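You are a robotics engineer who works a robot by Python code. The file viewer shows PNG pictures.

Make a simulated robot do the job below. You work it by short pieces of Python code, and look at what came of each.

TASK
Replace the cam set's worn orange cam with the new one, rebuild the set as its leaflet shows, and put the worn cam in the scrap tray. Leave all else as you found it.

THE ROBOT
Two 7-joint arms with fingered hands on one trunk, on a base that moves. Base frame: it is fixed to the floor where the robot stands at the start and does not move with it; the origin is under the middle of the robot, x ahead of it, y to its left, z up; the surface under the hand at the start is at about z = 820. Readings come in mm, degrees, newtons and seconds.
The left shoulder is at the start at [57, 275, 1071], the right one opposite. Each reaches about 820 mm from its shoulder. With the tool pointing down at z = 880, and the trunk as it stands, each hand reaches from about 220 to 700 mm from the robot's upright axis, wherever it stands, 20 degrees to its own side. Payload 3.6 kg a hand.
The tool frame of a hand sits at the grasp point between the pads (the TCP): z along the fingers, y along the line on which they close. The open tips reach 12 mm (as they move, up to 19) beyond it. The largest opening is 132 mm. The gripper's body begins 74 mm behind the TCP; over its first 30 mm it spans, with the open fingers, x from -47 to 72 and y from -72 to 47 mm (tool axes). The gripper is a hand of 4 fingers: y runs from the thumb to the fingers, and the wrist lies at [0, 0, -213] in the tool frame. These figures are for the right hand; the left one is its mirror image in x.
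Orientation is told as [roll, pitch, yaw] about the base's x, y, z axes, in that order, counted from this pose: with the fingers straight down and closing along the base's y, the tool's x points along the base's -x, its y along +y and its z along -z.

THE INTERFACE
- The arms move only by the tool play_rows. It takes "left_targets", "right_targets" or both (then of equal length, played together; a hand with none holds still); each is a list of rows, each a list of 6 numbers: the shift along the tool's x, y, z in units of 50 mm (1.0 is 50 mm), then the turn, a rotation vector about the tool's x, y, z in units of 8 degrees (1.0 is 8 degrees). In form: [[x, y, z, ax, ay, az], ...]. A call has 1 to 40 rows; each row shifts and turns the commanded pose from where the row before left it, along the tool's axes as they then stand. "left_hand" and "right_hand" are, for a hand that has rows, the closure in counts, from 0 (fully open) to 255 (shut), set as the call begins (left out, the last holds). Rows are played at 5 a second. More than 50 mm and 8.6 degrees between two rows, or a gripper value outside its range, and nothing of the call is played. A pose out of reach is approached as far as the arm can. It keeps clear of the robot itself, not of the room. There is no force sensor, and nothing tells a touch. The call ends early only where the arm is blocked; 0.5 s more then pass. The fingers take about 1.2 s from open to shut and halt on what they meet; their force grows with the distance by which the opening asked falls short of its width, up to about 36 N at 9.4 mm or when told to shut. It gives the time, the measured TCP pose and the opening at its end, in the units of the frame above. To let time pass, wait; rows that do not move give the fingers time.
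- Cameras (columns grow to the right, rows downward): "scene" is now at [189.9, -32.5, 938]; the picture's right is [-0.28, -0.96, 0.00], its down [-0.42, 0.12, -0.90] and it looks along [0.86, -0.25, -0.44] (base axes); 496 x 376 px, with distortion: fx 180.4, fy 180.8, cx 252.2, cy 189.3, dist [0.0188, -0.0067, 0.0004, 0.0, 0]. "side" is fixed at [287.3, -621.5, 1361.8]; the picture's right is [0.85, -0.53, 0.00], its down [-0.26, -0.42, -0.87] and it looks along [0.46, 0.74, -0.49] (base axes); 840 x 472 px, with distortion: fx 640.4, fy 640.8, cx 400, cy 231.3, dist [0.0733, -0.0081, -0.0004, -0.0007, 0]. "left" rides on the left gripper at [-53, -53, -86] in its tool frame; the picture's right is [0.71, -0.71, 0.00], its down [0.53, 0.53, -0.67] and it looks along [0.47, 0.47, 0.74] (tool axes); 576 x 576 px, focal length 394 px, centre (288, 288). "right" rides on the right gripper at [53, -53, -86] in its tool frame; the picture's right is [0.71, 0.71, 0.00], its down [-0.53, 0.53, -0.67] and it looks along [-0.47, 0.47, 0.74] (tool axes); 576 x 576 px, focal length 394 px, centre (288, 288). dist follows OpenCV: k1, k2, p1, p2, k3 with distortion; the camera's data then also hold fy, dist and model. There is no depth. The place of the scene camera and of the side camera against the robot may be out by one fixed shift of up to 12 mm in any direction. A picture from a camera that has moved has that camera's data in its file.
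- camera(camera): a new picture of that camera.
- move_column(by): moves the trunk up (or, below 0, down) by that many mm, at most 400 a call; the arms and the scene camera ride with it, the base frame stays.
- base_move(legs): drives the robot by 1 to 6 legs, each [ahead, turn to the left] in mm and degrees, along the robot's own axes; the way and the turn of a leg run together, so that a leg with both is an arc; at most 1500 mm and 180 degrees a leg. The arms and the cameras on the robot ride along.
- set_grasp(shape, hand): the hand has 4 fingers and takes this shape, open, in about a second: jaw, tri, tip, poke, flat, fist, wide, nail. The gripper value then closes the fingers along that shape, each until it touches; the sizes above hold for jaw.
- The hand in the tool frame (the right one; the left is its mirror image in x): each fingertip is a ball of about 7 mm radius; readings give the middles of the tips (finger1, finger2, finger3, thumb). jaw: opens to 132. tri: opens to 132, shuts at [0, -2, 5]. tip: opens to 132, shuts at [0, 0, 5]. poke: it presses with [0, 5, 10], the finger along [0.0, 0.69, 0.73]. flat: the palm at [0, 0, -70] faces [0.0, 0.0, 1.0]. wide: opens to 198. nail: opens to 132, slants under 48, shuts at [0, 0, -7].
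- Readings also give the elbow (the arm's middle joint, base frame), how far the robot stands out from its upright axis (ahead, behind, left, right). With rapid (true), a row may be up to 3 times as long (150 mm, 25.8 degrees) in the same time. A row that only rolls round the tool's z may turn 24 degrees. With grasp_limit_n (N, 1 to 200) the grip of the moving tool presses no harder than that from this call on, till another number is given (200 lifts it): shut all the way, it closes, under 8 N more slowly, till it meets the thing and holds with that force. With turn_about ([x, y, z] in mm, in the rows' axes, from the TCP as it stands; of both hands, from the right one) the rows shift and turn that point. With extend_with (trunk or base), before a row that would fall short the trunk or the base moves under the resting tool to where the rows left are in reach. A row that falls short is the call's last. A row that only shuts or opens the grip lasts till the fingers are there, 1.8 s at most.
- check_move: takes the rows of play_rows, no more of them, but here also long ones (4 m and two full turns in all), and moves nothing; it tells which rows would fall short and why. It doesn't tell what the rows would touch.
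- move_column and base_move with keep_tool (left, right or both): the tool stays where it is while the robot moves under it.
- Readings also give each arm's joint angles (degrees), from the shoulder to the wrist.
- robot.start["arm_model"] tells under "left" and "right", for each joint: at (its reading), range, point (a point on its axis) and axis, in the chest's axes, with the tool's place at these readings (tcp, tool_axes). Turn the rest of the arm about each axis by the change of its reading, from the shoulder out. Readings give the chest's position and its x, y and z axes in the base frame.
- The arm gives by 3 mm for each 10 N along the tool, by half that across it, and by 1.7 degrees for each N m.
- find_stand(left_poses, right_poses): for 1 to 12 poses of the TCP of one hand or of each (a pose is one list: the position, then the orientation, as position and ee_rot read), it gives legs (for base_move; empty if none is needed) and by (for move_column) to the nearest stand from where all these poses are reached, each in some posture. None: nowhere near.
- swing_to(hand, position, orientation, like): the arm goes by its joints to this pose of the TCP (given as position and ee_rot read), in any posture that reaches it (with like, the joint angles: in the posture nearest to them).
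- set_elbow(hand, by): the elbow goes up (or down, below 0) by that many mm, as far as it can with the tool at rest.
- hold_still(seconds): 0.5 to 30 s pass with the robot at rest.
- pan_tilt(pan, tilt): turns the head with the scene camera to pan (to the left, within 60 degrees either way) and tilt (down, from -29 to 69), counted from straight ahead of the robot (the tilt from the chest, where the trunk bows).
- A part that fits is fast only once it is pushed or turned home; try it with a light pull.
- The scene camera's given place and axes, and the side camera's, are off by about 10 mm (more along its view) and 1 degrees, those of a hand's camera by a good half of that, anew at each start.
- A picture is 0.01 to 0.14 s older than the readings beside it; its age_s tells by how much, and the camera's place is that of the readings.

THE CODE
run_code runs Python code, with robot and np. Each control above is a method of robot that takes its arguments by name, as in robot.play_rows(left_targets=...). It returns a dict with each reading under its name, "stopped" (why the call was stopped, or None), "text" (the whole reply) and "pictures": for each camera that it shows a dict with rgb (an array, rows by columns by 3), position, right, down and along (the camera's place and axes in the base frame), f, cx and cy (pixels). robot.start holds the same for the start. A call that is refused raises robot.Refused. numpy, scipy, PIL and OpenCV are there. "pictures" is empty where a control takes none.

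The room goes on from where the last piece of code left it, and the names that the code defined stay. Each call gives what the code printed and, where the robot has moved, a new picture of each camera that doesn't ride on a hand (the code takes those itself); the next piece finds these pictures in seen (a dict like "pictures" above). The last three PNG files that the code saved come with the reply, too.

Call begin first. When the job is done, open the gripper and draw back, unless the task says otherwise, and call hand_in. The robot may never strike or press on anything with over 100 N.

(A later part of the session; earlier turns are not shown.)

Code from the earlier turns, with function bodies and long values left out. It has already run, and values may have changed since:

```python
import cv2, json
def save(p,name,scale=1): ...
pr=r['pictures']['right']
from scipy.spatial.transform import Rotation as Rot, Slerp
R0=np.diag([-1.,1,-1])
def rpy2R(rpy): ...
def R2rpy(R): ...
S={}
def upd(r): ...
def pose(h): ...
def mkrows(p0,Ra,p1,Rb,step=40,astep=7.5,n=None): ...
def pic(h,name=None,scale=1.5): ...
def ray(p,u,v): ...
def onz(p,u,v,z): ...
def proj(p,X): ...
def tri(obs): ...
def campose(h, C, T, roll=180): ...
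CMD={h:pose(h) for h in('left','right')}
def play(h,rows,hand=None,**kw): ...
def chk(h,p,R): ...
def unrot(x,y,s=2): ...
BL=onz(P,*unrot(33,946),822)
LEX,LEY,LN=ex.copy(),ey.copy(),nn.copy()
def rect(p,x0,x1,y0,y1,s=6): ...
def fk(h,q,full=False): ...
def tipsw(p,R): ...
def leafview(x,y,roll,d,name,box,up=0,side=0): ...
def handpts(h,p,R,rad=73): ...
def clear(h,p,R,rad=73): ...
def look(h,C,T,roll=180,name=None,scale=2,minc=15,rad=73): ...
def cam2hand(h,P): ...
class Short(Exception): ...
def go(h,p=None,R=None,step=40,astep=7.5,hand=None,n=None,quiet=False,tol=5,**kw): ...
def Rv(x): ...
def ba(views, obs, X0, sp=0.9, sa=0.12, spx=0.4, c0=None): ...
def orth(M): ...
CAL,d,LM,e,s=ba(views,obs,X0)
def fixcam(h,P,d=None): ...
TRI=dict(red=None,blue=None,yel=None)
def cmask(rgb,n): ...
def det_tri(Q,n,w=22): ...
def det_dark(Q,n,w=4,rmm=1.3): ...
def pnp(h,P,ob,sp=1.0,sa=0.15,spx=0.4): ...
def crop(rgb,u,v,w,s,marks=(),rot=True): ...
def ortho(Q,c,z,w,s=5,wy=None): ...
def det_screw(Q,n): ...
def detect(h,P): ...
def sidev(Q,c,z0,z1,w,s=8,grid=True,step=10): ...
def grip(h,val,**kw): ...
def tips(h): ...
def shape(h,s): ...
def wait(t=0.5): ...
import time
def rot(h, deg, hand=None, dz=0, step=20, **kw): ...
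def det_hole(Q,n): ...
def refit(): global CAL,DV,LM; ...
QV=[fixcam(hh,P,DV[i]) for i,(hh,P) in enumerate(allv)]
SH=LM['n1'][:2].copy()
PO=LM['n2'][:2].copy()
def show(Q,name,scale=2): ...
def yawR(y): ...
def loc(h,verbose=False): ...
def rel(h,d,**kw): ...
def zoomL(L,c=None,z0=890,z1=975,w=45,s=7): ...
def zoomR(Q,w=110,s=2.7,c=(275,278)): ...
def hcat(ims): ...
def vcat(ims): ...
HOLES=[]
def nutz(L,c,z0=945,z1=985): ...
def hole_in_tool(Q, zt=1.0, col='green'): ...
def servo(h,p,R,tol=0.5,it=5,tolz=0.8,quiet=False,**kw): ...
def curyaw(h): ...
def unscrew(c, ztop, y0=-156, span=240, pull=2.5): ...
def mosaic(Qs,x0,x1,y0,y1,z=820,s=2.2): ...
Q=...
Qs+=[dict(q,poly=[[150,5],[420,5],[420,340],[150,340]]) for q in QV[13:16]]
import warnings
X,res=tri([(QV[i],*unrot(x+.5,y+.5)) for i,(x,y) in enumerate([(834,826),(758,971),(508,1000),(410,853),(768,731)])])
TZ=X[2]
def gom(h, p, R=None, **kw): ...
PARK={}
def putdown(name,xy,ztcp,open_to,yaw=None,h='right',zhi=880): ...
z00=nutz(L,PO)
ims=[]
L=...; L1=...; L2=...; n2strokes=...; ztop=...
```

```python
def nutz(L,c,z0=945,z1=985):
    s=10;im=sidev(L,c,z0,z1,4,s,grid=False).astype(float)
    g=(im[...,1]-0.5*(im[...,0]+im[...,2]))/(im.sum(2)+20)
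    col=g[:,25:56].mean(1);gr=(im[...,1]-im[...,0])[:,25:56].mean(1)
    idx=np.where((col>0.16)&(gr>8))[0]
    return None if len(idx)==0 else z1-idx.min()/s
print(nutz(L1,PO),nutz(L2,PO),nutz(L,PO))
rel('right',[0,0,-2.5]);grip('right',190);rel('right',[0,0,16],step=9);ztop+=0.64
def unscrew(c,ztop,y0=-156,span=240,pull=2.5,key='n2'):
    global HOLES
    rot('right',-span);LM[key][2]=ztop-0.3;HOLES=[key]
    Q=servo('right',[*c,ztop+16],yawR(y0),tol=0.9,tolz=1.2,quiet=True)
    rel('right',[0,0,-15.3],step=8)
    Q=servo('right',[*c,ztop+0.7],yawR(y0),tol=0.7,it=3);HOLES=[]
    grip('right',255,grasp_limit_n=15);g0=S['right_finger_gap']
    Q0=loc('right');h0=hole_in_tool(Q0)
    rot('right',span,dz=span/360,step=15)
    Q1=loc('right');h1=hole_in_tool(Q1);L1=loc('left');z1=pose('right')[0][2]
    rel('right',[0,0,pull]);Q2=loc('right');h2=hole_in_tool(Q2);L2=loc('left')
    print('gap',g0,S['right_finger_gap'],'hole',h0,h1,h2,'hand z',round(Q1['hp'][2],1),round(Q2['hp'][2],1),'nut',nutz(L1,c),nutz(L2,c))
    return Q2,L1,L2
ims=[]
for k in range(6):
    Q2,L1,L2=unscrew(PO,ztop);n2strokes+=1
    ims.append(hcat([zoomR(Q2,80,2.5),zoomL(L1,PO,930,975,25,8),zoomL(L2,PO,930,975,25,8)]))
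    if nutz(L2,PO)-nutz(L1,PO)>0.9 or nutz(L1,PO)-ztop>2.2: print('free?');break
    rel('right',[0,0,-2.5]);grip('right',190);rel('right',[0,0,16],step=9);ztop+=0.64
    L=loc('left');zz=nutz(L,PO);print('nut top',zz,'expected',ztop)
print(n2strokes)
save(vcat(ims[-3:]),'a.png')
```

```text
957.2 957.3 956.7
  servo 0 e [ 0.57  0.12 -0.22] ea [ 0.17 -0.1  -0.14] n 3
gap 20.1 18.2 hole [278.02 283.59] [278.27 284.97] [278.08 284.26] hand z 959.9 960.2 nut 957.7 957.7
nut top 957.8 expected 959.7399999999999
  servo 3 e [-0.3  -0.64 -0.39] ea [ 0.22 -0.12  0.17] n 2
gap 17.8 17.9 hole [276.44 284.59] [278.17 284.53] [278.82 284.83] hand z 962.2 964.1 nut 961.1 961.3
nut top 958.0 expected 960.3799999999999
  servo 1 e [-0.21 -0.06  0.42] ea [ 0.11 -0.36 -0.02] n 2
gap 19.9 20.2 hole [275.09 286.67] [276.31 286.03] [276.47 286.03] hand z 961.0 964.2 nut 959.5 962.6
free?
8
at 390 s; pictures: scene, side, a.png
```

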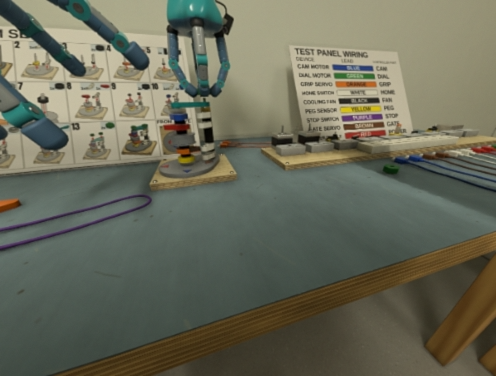

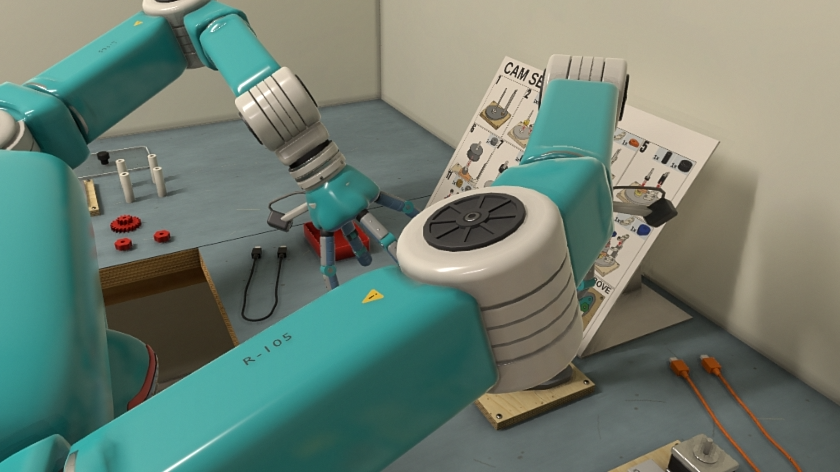

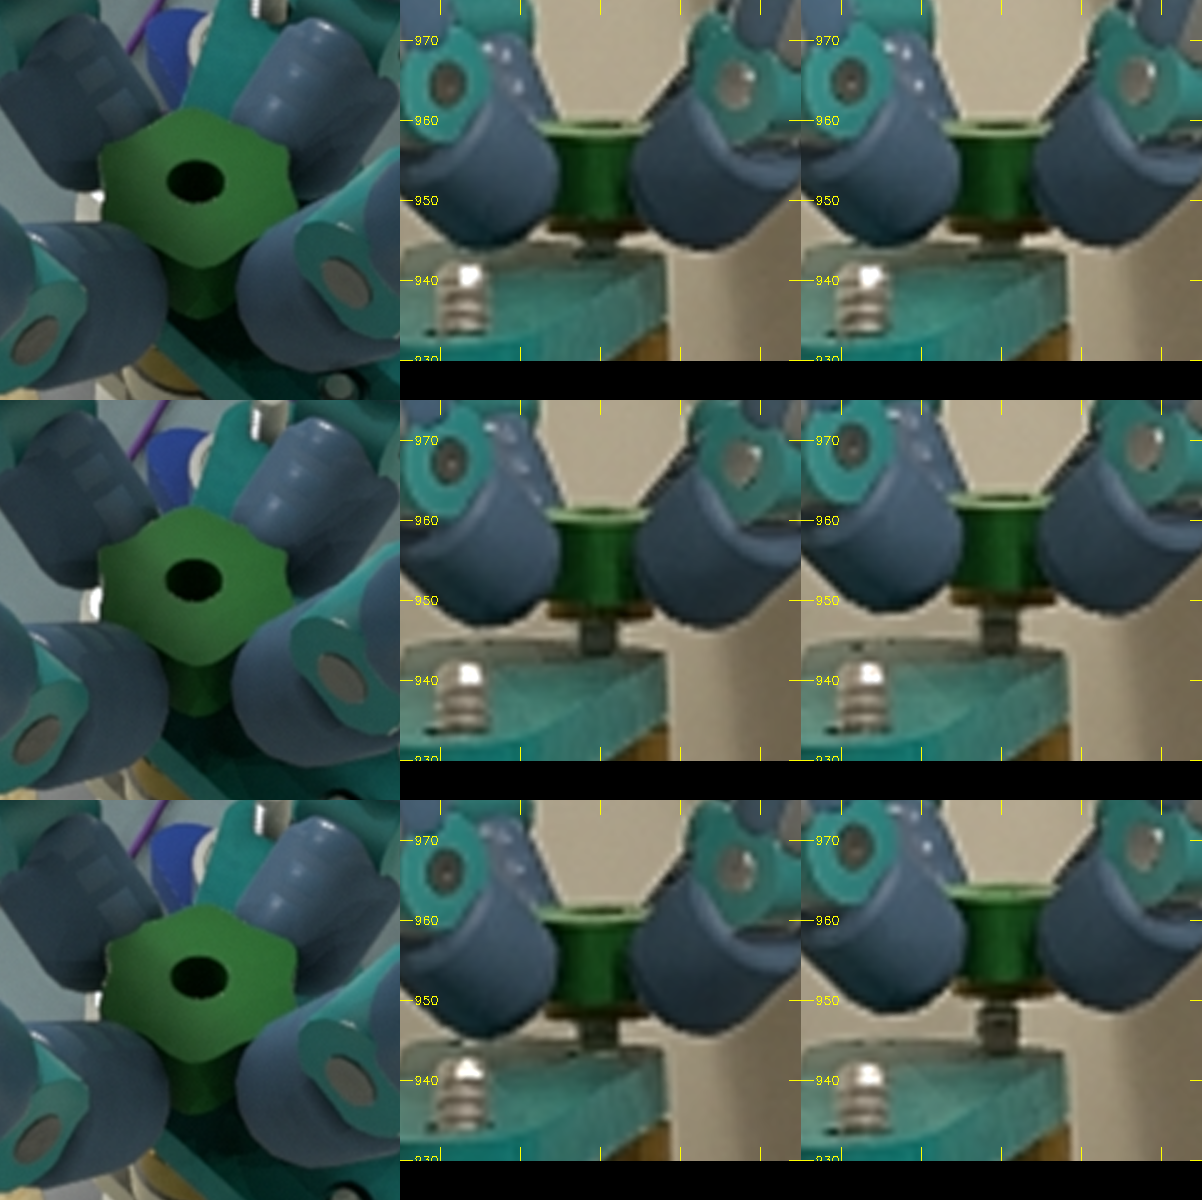

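```python
rel('right',[0,0,25],step=10)
rot('right',-84)
go('right',[560,-420,985],tol=9)
go('right',[492,-507,900],yawR(0),tol=9)
putdown('nut2',(492,-507),TZ+14.2,185)
go('right',[560,-420,985],tol=9)
grip('right',60)
go('right',[740,-200,1010],yawR(-10),tol=9)
Q=loc('right',True);B1=Q
rot('right',-100);Q=loc('right',True);B2=Q
def og(Q,c,z,w,s=8,step=10):
    im=ortho(Q,c,z,w,s).copy()
    for k in range(-int(w//step),int(w//step)+1):
        t=int(round((w+k*step)*s))
        for j in range(-int(w//step),int(w//step)+1):
            cv2.circle(im,(t,int(round((w+j*step)*s))),1,(255,255,0),-1)
    cv2.drawMarker(im,(int(w*s),int(w*s)),(255,255,0),cv2.MARKER_CROSS,10,1)
    return im
save(hcat([og(q,(740,-205),942,50,6) for q in(B1,B2)]),'a.png')
```

```text
clock: 392.2
left_position: [617.7, -78.3, 954.8]
left_ee_rot: [25.4, 22.8, -175.8]
left_finger_gap: 131.7
left_shape: jaw
left_fingertips: [[-73.1, 0.6, 4.7], [-0.3, 73.6, 3.8], [73.4, -0.1, 5.2], [-0.5, -73.1, 4.4]]
left_joint angles: [102.4, 60.7, -80.1, 128.6, 76.6, -60.9, 14.0]
left_elbow: [531.4, 294.4, 1167.4]
right_position: [739.5, -227.5, 987.0]
right_ee_rot: [-0.1, 0.1, -0.1]
right_finger_gap: 20.2
right_shape: jaw
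right_fingertips: [[16.1, -0.1, 5.6], [-0.2, 16.7, 5.2], [-16.0, 0.0, 5.1], [-0.5, -14.3, 4.0]]
right_joint angles: [111.6, 20.9, -84.5, 43.5, 110.0, -95.2, -52.0]
right_elbow: [496.4, -379.1, 1169.1]
right joints allow a turn about the tool's z of: [230.0, -120.0]
trunk travel left (down, up): [-328.0, 348.0]
robot x, y, heading: [175.1, -104.9, -7.9]
stands out: [627.0, 259.0, 510.0, 343.0]
chest position: [192.5, -106.6, 1053.3]
chest axes: [[0.9887, -0.1301, -0.0751], [0.1305, 0.9915, -0.0001], [0.0745, -0.0097, 0.9972]]
head pan, tilt: [-16.2, 26.2]
Traceback (most recent call last):
  File "code39", line 3, in <module>
    rot('right',-84)
    ~~~^^^^^^^^^^^^^
  File "code26", line 15, in rot
    print(r['text']);CMD[h]=(pm,Rm);raise Short('rot')
                                    ^^^^^^^^^^^^^^^^^^
Short: rot
at 392 s; pictures: scene, side
```

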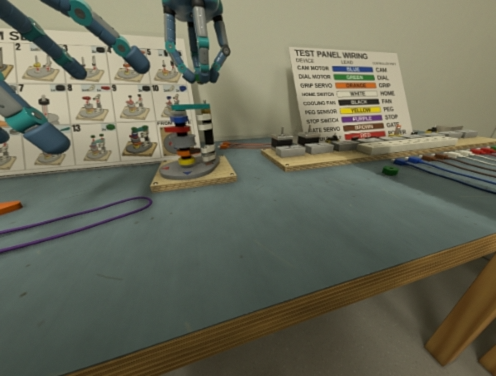

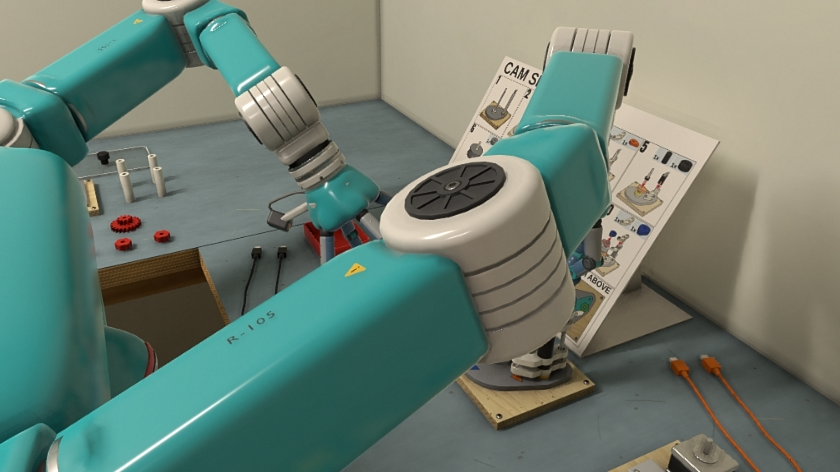

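```python
def sync(h,R):
    pm,Rm=pose(h);ea=Rot.from_matrix(Rm@R.T).as_rotvec()
    CMD[h]=(pm,orth(Rv(ea*0.3)@R))
def go(h,p=None,R=None,step=40,astep=7.5,hand=None,n=None,quiet=True,tol=7,**kw):
    p0=pose(h)[0];Ra=CMD[h][1]
    p=p0 if p is None else np.array(p,float);R=Ra if R is None else R
    rows=mkrows(p0,Ra,p,R,step,astep,n)
    for i in range(0,len(rows),40):
        r=play(h,rows[i:i+40],hand,**kw)
        if r.get('stopped'): break
    pm,Rm=pose(h)
    e=pm-p;ea=np.degrees(Rot.from_matrix(Rm@R.T).as_rotvec())
    if not quiet: print(h,'at',pm,np.array(S[h+'_ee_rot']),'err',e,ea,'gap',S[h+'_finger_gap'])
    if r.get('stopped') or np.linalg.norm(e)>tol or np.linalg.norm(ea)>3:
        CMD[h]=(pm,Rm); print(r['text']); raise Short(str(e))
    sync(h,R)
    return r
def rel(h,d,**kw): return go(h,pose(h)[0]+np.array(d,float),**kw)
def rot(h,deg,hand=None,dz=0,step=20,**kw):
    n=max(1,int(np.ceil(abs(deg)/step)));rows=[[0,0,-dz/n/50,0,0,-deg/n/8]]*n
    p=pose(h)[0];R=CMD[h][1];r=play(h,rows,hand,**kw)
    p=p-R[:,2]*dz;R=R@Rv([0,0,-np.radians(deg)])
    pm,Rm=pose(h);ea=np.degrees(Rot.from_matrix(Rm@R.T).magnitude())
    if r.get('stopped') or ea>5 or np.linalg.norm(pm-p)>7:
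        print(r['text']);CMD[h]=(pm,Rm);raise Short('rot')
    sync(h,R)
    return r
def servo(h,p,R,tol=0.5,it=5,tolz=0.8,quiet=False,**kw):
    p=np.array(p,float)
    for i in range(it+1):
        Q=loc(h);e=p-Q['hp'];Re=R@Q['hR'].T;ea=np.degrees(Rot.from_matrix(Re).as_rotvec())
        if (np.linalg.norm(e[:2])<tol and abs(e[2])<tolz and np.linalg.norm(ea)<0.5) or i==it: break
        rel(h,e*(1 if np.linalg.norm(e)>1.5 else 0.8),R=(Re if np.linalg.norm(ea)>0.5 else np.eye(3))@CMD[h][1],**kw)
    if not quiet: print('  servo',i,'e',e,'ea',ea,'n',Q['n'])
    return Q
CMD['left']=pose('left')
go('right',[560,-420,985],yawR(0))
go('right',[492,-507,900],yawR(0))
putdown('nut2',(492,-507),TZ+14.2,185)
go('right',[560,-420,985])
grip('right',60)
go('right',[740,-200,1010],yawR(-10))
Q=loc('right',True);B1=Q
rot('right',-100);Q=loc('right',True);B2=Q
def og(Q,c,z,w,s=8,step=10):
    im=ortho(Q,c,z,w,s).copy()
    for k in range(-int(w//step),int(w//step)+1):
        t=int(round((w+k*step)*s))
        for j in range(-int(w//step),int(w//step)+1):
            cv2.circle(im,(t,int(round((w+j*step)*s))),1,(255,255,0),-1)
    cv2.drawMarker(im,(int(w*s),int(w*s)),(255,255,0),cv2.MARKER_CROSS,10,1)
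    return im
save(hcat([og(q,(740,-205),942,50,6) for q in(B1,B2)]),'a.png')
```

```text
down at [ 492.4 -506.8  835.4] 20.5
  loc [('blue', (-0.0, 0.1)), ('LB', (-0.0, 0.0)), ('LF', (0.1, -0.1)), ('RB', (0.0, -0.1))] d [-0.57  0.8  -0.01  0.03  0.02 -0.01]
  loc [('yel', (0.1, -0.2)), ('LB', (-0.2, 0.1)), ('RF', (-0.0, 0.1))] d [-0.38 -0.65 -0.27 -0.03  0.02  0.  ]
at 409 s; pictures: scene, side, p.png, a.png
```

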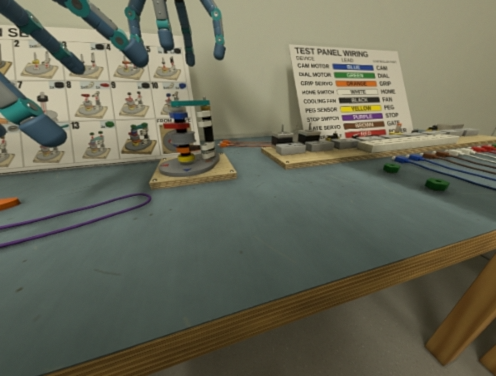

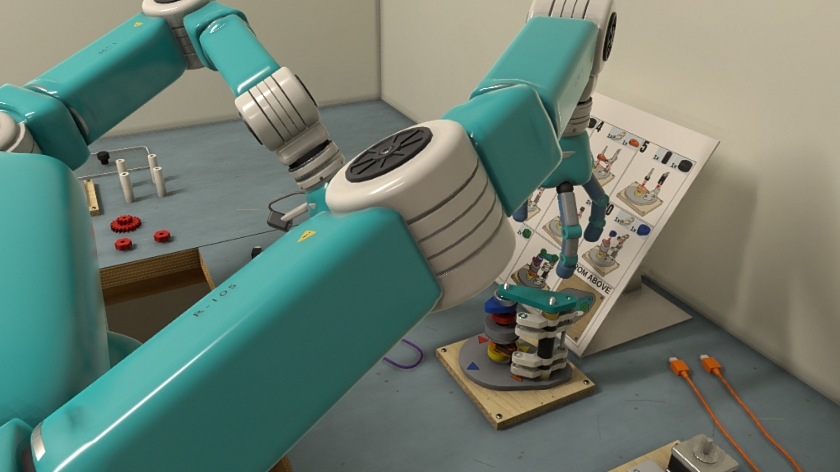

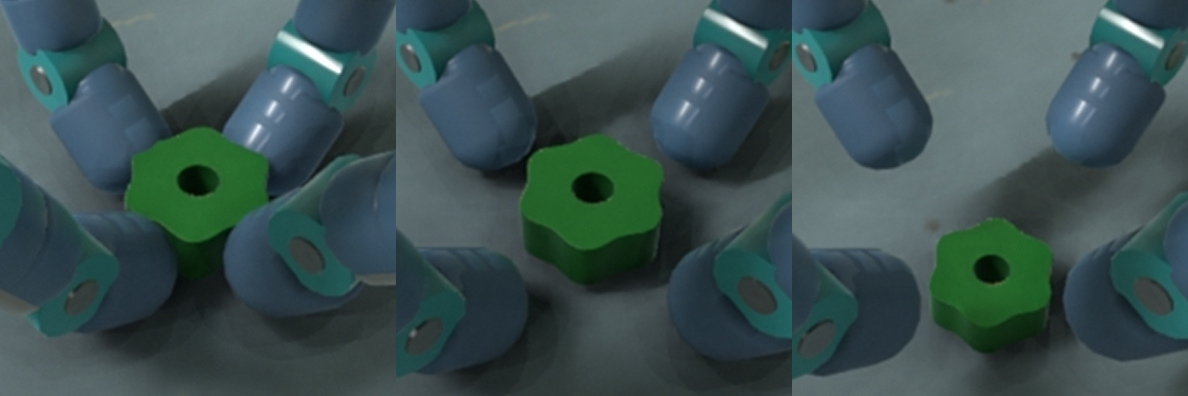

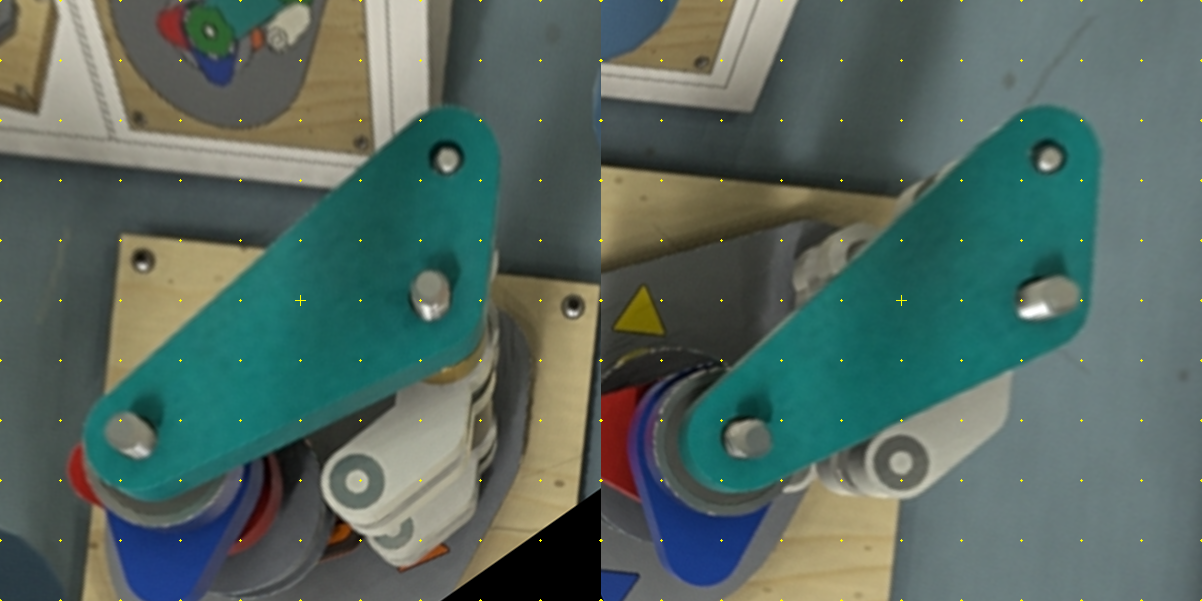

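```python
BIS=np.radians(-56.2);BC=SH+38.9*np.array([np.cos(BIS),np.sin(BIS)]);print(BC)
go('right',[BC[0],BC[1],1000],yawR(-56.2))
shape('right','tip');grip('right',172);print(S['right_finger_gap'])
Q=servo('right',[*BC,965],yawR(-56.2),tol=0.8)
rel('right',[0,0,-20],step=8)
Q=servo('right',[*BC,945],yawR(-56.2));L=loc('left')
show(Q,'a.png',1.5);save(sidev(L,BC,900,975,60,8),'b.png')
```

```text
[ 738.01 -210.59]
42.3
  servo 4 e [ 0.14 -0.51 -0.41] ea [-0.11 -0.05  0.17] n 2
  servo 0 e [ 0.17 -0.24  0.03] ea [-0.06 -0.17  0.14] n 0
at 417 s; pictures: scene, side, a.png, b.png
```

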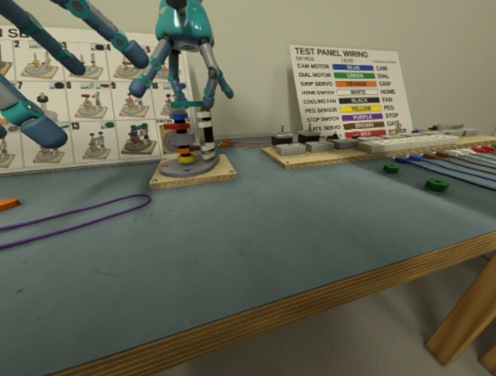

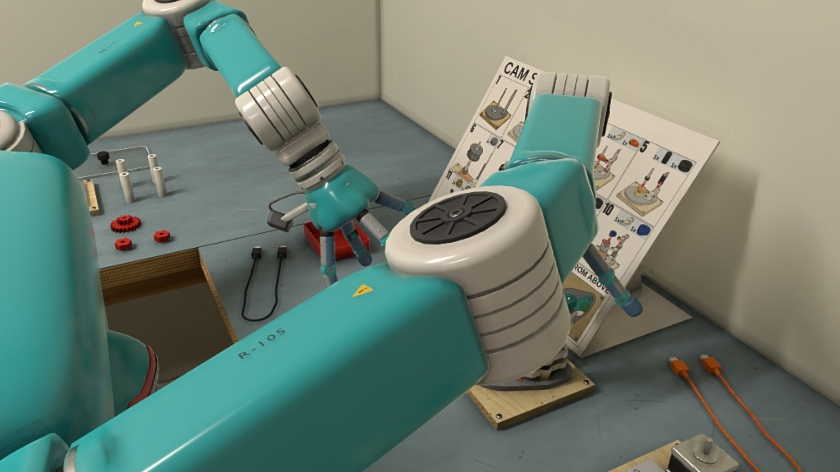

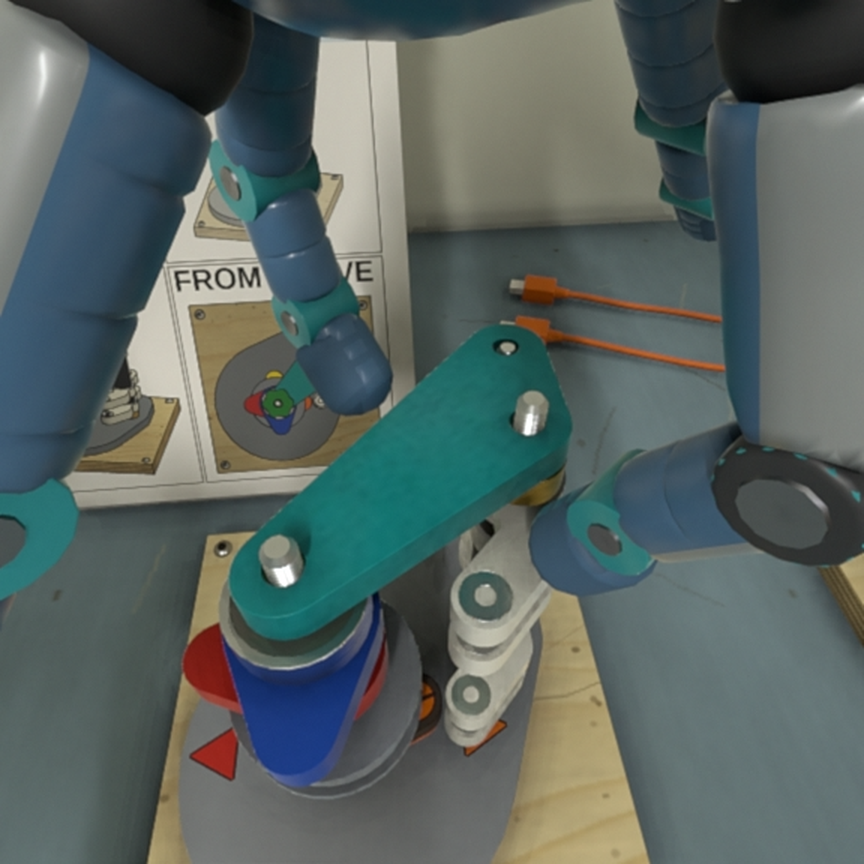

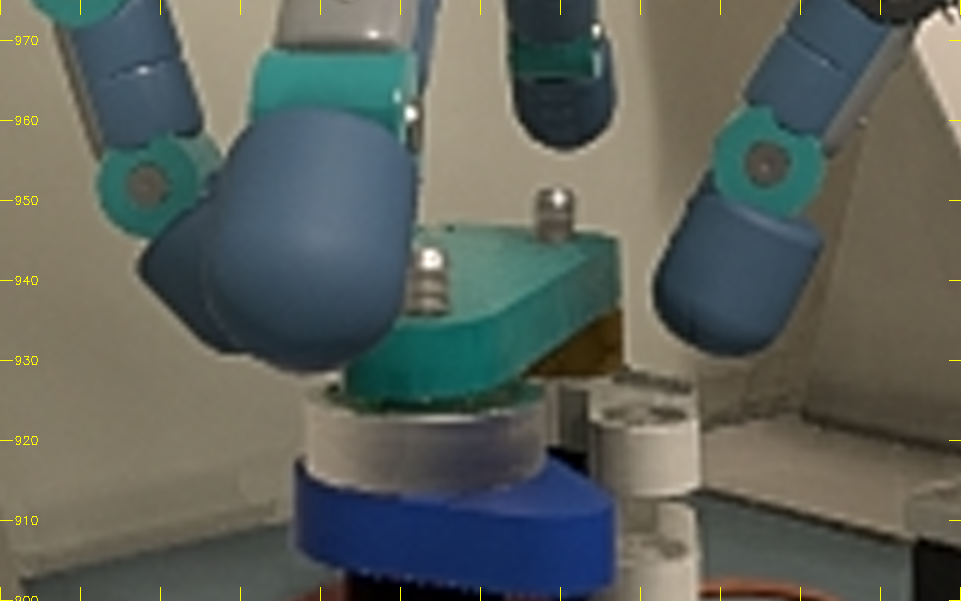

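```python
def planepatch(Q,X,e1,e2,w,s=3):
    t=np.arange(-int(w*s),int(w*s)+1)/s;A,B=np.meshgrid(t,t)
    W=X+A.reshape(-1,1)*e1-B.reshape(-1,1)*e2
    if ((W-Q['position'])@Q['along']).min()<30: return None
    uv=proj(Q,W).reshape(*A.shape,2).astype(np.float32)
    if uv.min()<1 or uv.max()>574: return None
    if 'gray' not in Q: Q['gray']=Q['rgb'].astype(np.float32).mean(2)
    return cv2.remap(Q['gray'],uv[...,0],uv[...,1],cv2.INTER_CUBIC)
def matchpatch(Q,pt,sr=3,thr=0.85):
    X,e1,e2,T=pt['X'],pt['e1'],pt['e2'],pt['T'];s=3;w=(T.shape[0]-1)/2/s
    v=Q['position']-X;n=np.cross(e1,e2)
    if abs(v@n)/np.linalg.norm(v)<0.4: return None
    I=planepatch(Q,X,e1,e2,w+sr,s)
    if I is None: return None
    r=cv2.matchTemplate(cv2.GaussianBlur(I,(0,0),1.0),T,cv2.TM_CCOEFF_NORMED);iy,ix=np.unravel_index(r.argmax(),r.shape)
    if r[iy,ix]<thr or iy in(0,r.shape[0]-1) or ix in(0,r.shape[1]-1): return None
    dx=0.5*(r[iy,ix-1]-r[iy,ix+1])/(r[iy,ix-1]-2*r[iy,ix]+r[iy,ix+1]);dy=0.5*(r[iy-1,ix]-r[iy+1,ix])/(r[iy-1,ix]-2*r[iy,ix]+r[iy+1,ix])
    c=(r.shape[0]-1)/2
    return (*proj(Q,X+(ix+dx-c)/s*e1-(iy+dy-c)/s*e2)[0],r[iy,ix])
Pfull=None
refQ=[QV[2],QV[3],QV[7],QV[18],QV[17],QV[1],B1]
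PT=[]
def leafpts(Qr,box,n):
    im=rect(Qr,*box,s=3).astype(np.float32).mean(2)
    c=cv2.goodFeaturesToTrack(cv2.GaussianBlur(im,(0,0),2),n,0.02,42,blockSize=15)[:,0]
    out=[]
    for x,y in c:
        X=BL+(box[0]+x/3)*LEX+(box[3]-y/3)*LEY;T=planepatch(Qr,X,LEX,LEY,7)
        if T is not None: out.append(dict(X=X,e1=LEX,e2=LEY,T=cv2.GaussianBlur(T,(0,0),1.0),Qr=Qr))
    return out
Qall=QV+[B1,B2]
for Qr in(QV[18],QV[1],QV[2],QV[7]):
    for pt in leafpts(Qr,(100,410,8,230),90):
        if any(np.linalg.norm(pt['X']-q['X'])<14 for q in PT): continue
        ob=[(q,*m[:2]) for q in Qall for m in [matchpatch(q,pt,7,0.85)] if m]
        if len(ob)<4: continue
        X,res=tri(ob);ob=[o for o,r_ in zip(ob,res) if r_<1]
        if len(ob)<4: continue
        X,res=tri(ob);ds=np.array([(X-o[0]['position'])/np.linalg.norm(X-o[0]['position']) for o in ob])
        if (ds@ds.T).min()>0.92 or max(res)>0.5 or abs((X-BL)@LN)>15: continue
        pt['X']=X;pt['n']=len(ob);PT.append(pt)
Xs=np.array([p['X'] for p in PT]);print(len(PT));c=Xs.mean(0);n=np.linalg.svd(Xs-c)[2][2];n*=np.sign(n@LN);print(n,LN,((Xs-c)@n).std(),(c-BL)@LN)
print([(int((p['X']-BL)@LEX),int((p['X']-BL)@LEY),p['n']) for p in PT])
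```

```text
36
[-0.86  0.09  0.5 ] [-0.86  0.08  0.5 ] 0.19133737948795362 5.00584197719035
[(298, 51, 12), (338, 90, 9), (397, 87, 10), (360, 144, 6), (269, 63, 11), (382, 87, 10), (286, 70, 11), (376, 140, 5), (274, 81, 9), (366, 88, 10), (306, 84, 10), (249, 22, 8), (297, 131, 8), (302, 67, 10), (321, 169, 4), (381, 157, 4), (319, 43, 10), (353, 128, 8), (384, 46, 11), (332, 13, 16), (206, 51, 7), (309, 178, 4), (369, 128, 6), (305, 15, 9), (270, 47, 11), (314, 124, 7), (392, 121, 7), (339, 106, 8), (302, 101, 9), (381, 100, 7), (324, 96, 7), (398, 12, 8), (382, 65, 5), (259, 33, 10), (214, 69, 7), (302, 188, 4)]
at 417 s; pictures: none, as the robot has not moved
```

```python
BL=BL+LN*((c-BL)@LN)
EX3,EY3=np.array([0,-1.,0]),np.array([1.,0,0])
for nm in('LB','LF','RB','RF','red','blue','yel'):
    # flat patches as a fallback for the triangles
    if nm in TRI:
        T=planepatch(QV[4] if nm!='yel' else QV[20],LM[nm],EX3,EY3,7.5)
        PT.append(dict(X=LM[nm].copy(),e1=EX3,e2=EY3,T=cv2.GaussianBlur(T,(0,0),1.0),n=0,thr=0.9))
PT=PT[:-3]
def loc(h,verbose=False,P=None):
    P=pic(h) if P is None else P
    ob=detect(h,P)
    d=pnp(h,P,ob,0.6,0.06,0.25)[0] if ob else np.zeros(6)
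    Q=fixcam(h,P,d);ob2=[]
    for pt in PT:
        m=matchpatch(Q,pt,3,0.88)
        if m: ob2.append((pt['X'],m[0],m[1],m[2]))
    ob2=sorted(ob2,key=lambda o:-o[3])[:12]
    if ob2:
        d=pnp(h,P,ob+ob2,0.6,0.06,0.25)[0];Q=fixcam(h,P,d)
        for n in('LB','LF','RB','RF'):
            if n not in [o[0] for o in ob]:
                b=det_screw(Q,n)
                if b: ob.append((n,*b))
    for n in HOLES:
        b=det_hole(Q,n)
        if b: ob.append((n,*b))
    ob=ob+ob2
    if ob:
        d,e=pnp(h,P,ob,0.6,0.06,0.25)
        keep=[o for o,ee in zip(ob,e) if np.abs(ee).max()<0.8]
        if keep and len(keep)<len(ob): ob=keep;d,e=pnp(h,P,ob,0.6,0.06,0.25)
        Q=fixcam(h,P,d)
        if verbose: print('  loc',[o[0] for o in ob if isinstance(o[0],str)],len(ob),'rms %.2f'%np.sqrt((e**2).mean()),'d',d)
    Q['n']=len(ob);Q['ob']=ob
    return Q
t0=time.time();Q=loc('right',True);print(Q['hp'],time.time()-t0);L=loc('left',True)
Q=servo('right',[*BC,945],yawR(-56.2))
grip('right',255,grasp_limit_n=12);print(S['right_finger_gap'],S['right_fingertips'])
Q0=loc('right',True);L0=loc('left');print(Q0['hp'])
rel('right',[0,0,3],step=1.5)
Q1=loc('right',True);L1=loc('left');print(Q1['hp'],S['right_finger_gap'])
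save(vcat([hcat([zoomR(q,150,1.8),sidev(l,BC,910,970,40,8)]) for q,l in((Q0,L0),(Q1,L1))]),'a.png')
```

```text
loc [] 5 rms 0.17 d [ 0.88  0.09 -0.59 -0.04  0.    0.01]
[ 738.71 -210.26  944.38] 1.5009570121765137
  loc ['red', 'blue', 'LF'] 14 rms 0.08 d [-0.36  0.87  0.07  0.04 -0.04 -0.  ]
  servo 2 e [ 0.17 -0.22 -0.08] ea [ 0.01 -0.13  0.06] n 6
25.2 [[89.2, 0.0, -3.8], [0.0, 18.5, 4.3], [-87.3, 0.3, -2.7], [-0.2, -17.9, 5.2]]
  loc ['red', 'LB'] 6 rms 0.12 d [-0.23  0.41  0.04  0.02 -0.    0.05]
[ 737.65 -209.98  945.66]
  loc ['red'] 5 rms 0.10 d [-0.53  0.63 -0.7   0.01  0.02  0.07]
[ 737.16 -209.62  948.52] 24.4
at 421 s; pictures: scene, side, a.png
```

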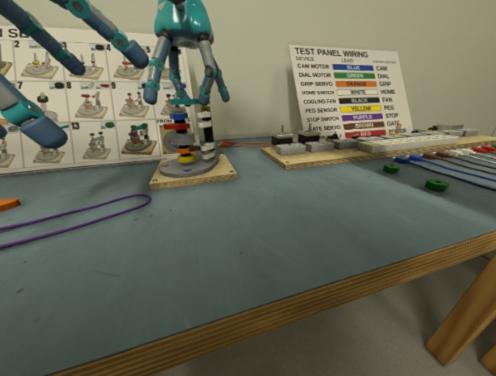

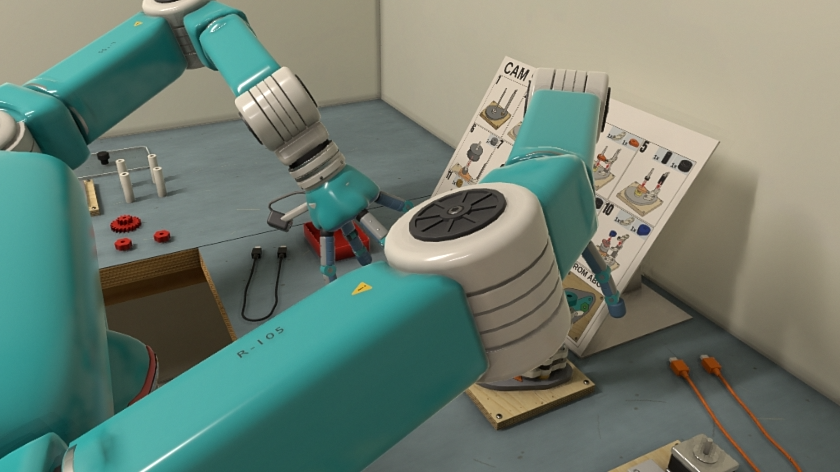

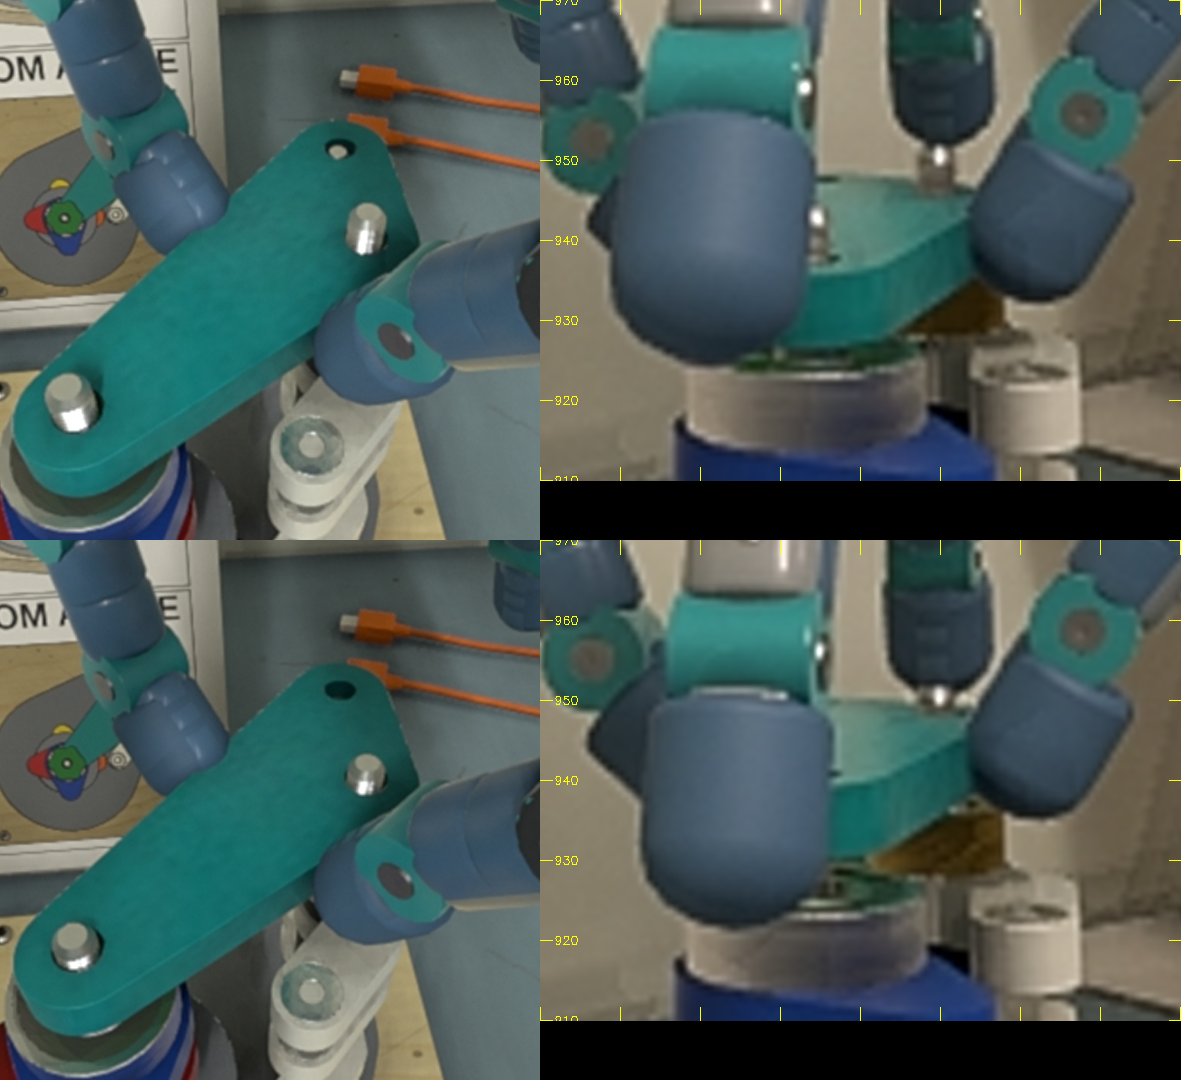

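```python
print(S['right_fingertips'])
rel('right',[0,0,5],step=1.5);Q1=loc('right');L1=loc('left');print(Q1['hp'],S['right_finger_gap'],S['right_fingertips'])
rel('right',[0,0,25],step=4);Q2=loc('right');L2=loc('left');print(Q2['hp'],S['right_finger_gap'],S['right_fingertips'])
BRQ=(Q0,Q1,Q2)
save(vcat([hcat([zoomR(q,150,1.8),sidev(l,BC,915,985,40,7.5)]) for q,l in((Q1,L1),(Q2,L2))]),'a.png')
```

```text
[[78.0, -0.1, 2.8], [0.0, 18.5, 4.3], [-80.3, 0.5, 1.9], [-0.2, -17.9, 5.2]]
[ 736.95 -208.88  954.25] 24.0 [[76.6, -0.3, 3.8], [-0.7, 19.2, 7.2], [-74.4, 0.0, 4.3], [-0.2, -17.9, 5.2]]
[ 736.67 -208.74  979.22] 24.0 [[76.6, -0.3, 3.8], [-0.7, 19.2, 7.2], [-74.4, 0.0, 4.3], [-0.2, -17.9, 5.2]]
at 424 s; pictures: scene, side, a.png
```

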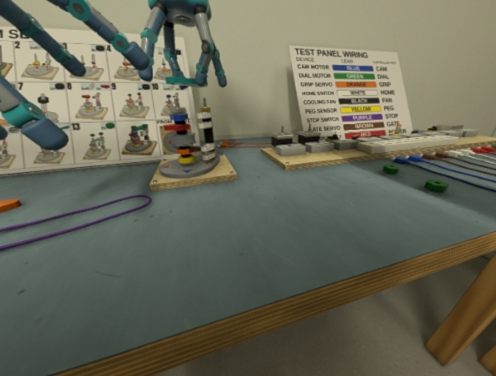

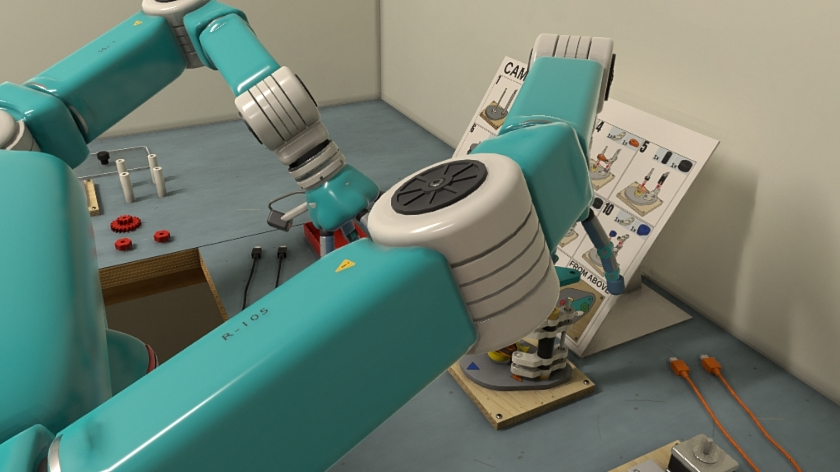

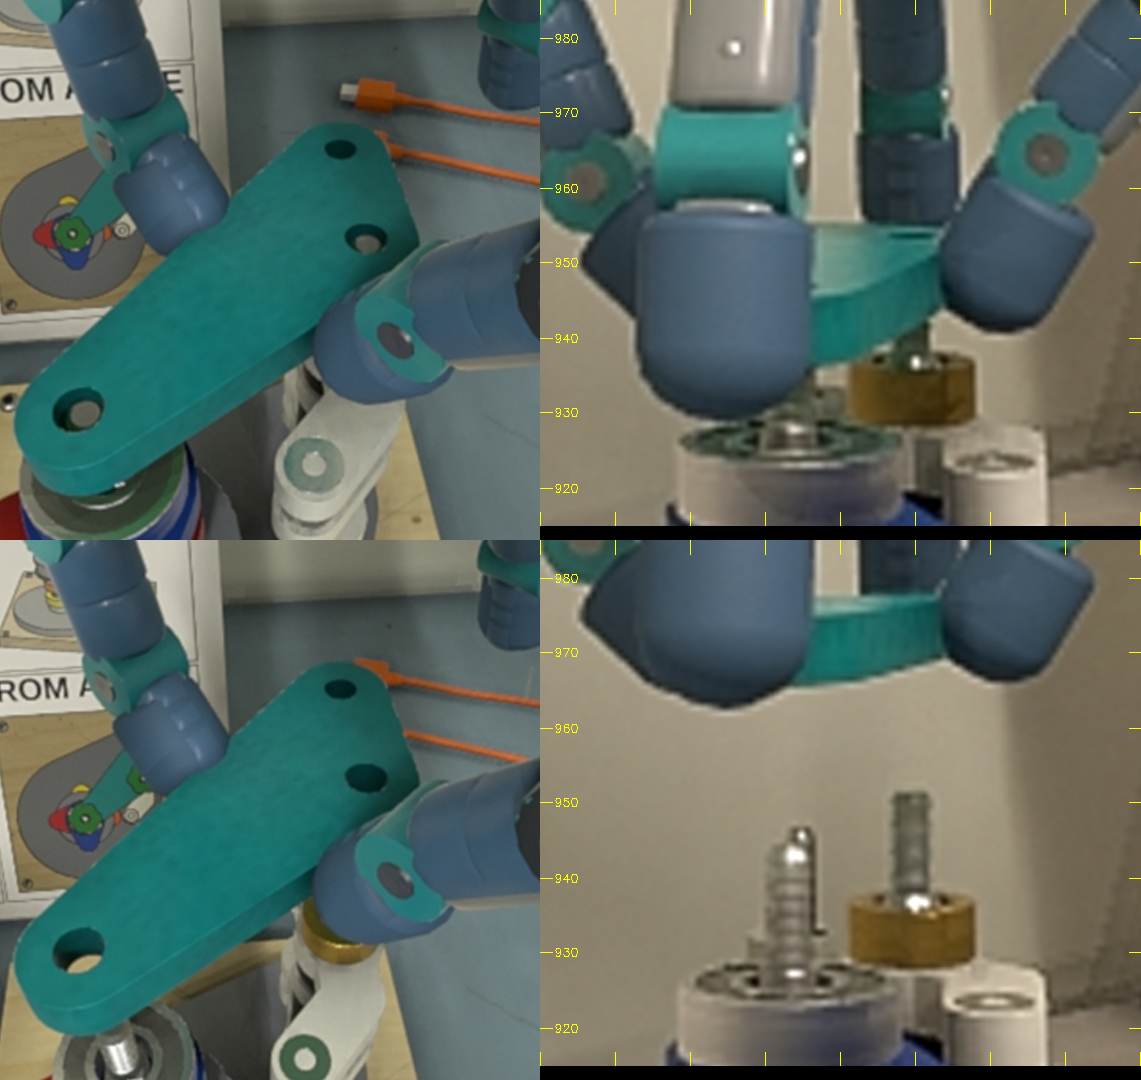

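```python
def toolcam(Q):
    # the same picture in a frame fixed to the hand: x,y as the base at yaw 0, z up, origin at the TCP
    A=R0@Q['hR'].T
    return dict(rgb=Q['rgb'],position=A@(Q['position']-Q['hp']),right=A@Q['right'],down=A@Q['down'],along=A@Q['along'],f=Q['f'],cx=Q['cx'],cy=Q['cy'])
T=toolcam(Q2);print(T['position'])
save(og(T,(0,0),-2.5,55,10),'a.png')
go('right',[600,-350,985])
go('right',[525,-435,900],yawR(-6))
```

```text
[-55.42 -50.61  85.36]
at 427 s; pictures: scene, side, a.png
```

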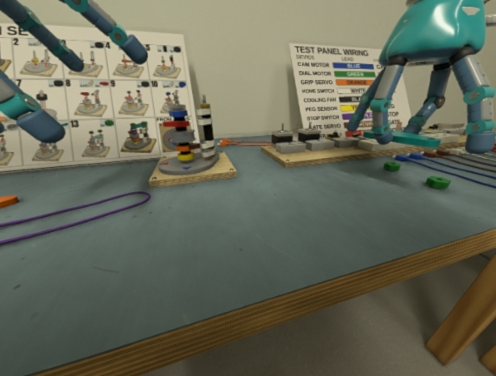

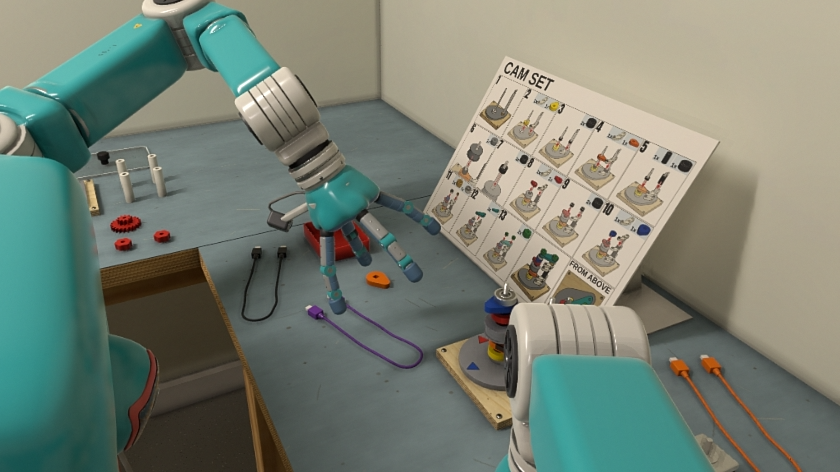

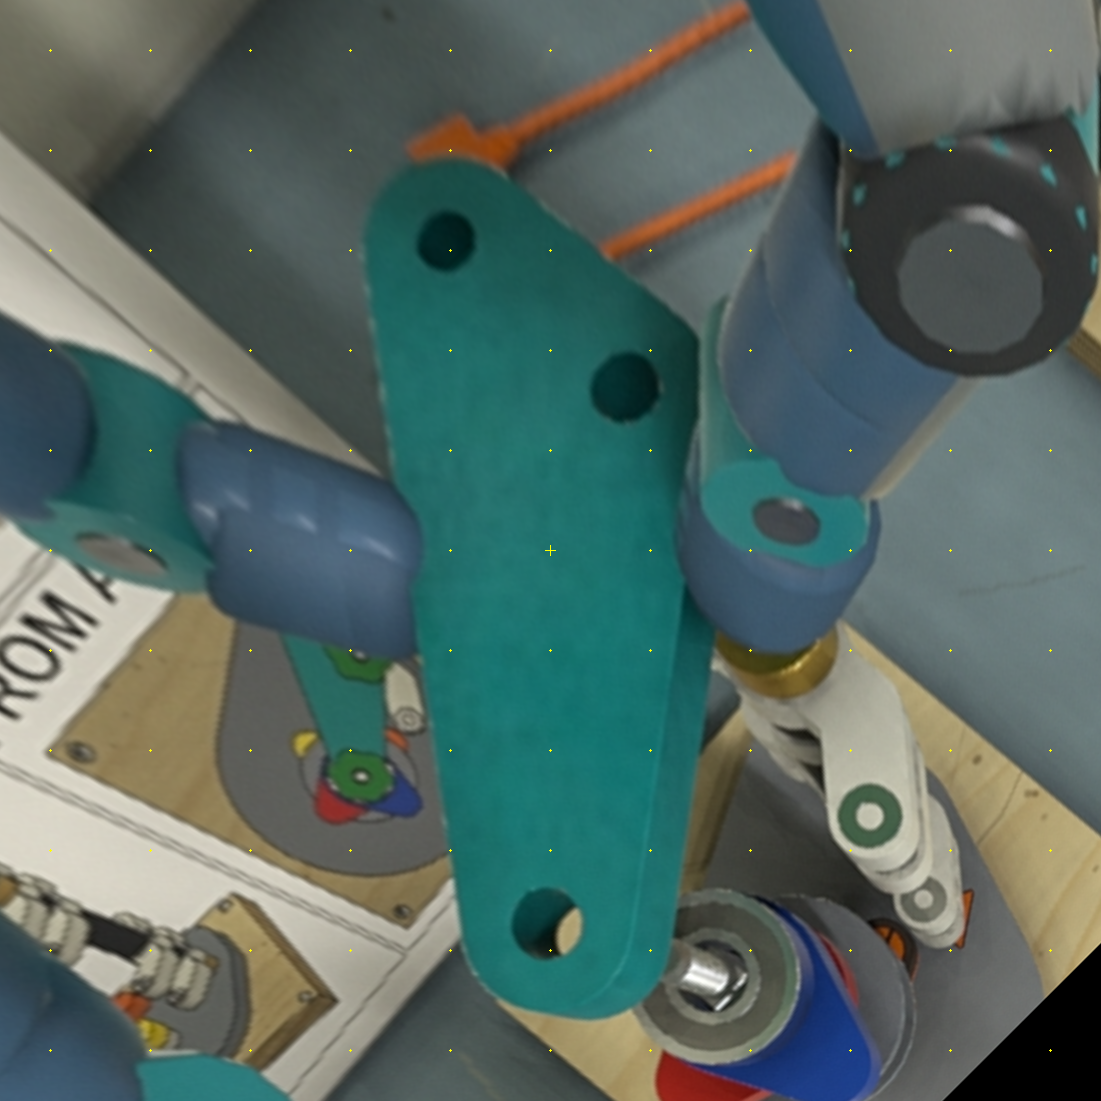

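```python
putdown('bridge',(525,-435),TZ+12.3,165)
go('right',[560,-400,985])
shape('right','jaw');grip('right',165)
go('right',[SH[0],SH[1],985],yawR(-51))
Q=loc('right',True);L=loc('left',True);A1=Q
rot('right',90);A2=loc('right',True)
save(hcat([og(q,SH,933.5,25,12) for q in(A1,A2)]),'a.png');save(sidev(L,SH,900,960,30,14),'b.png')
```

```text
down at [ 524.8 -434.8  833. ] 23.8
  loc ['red', 'blue', 'LF'] 15 rms 0.14 d [-0.21  1.92 -1.38  0.09  0.04 -0.04]
  loc ['red', 'blue', 'LF'] 14 rms 0.09 d [-0.19  1.2  -0.07  0.04 -0.04  0.01]
  loc ['blue', 'yel'] 8 rms 0.13 d [-1.57 -0.08 -1.16 -0.    0.05  0.01]
at 440 s; pictures: scene, side, p.png, a.png, b.png
```

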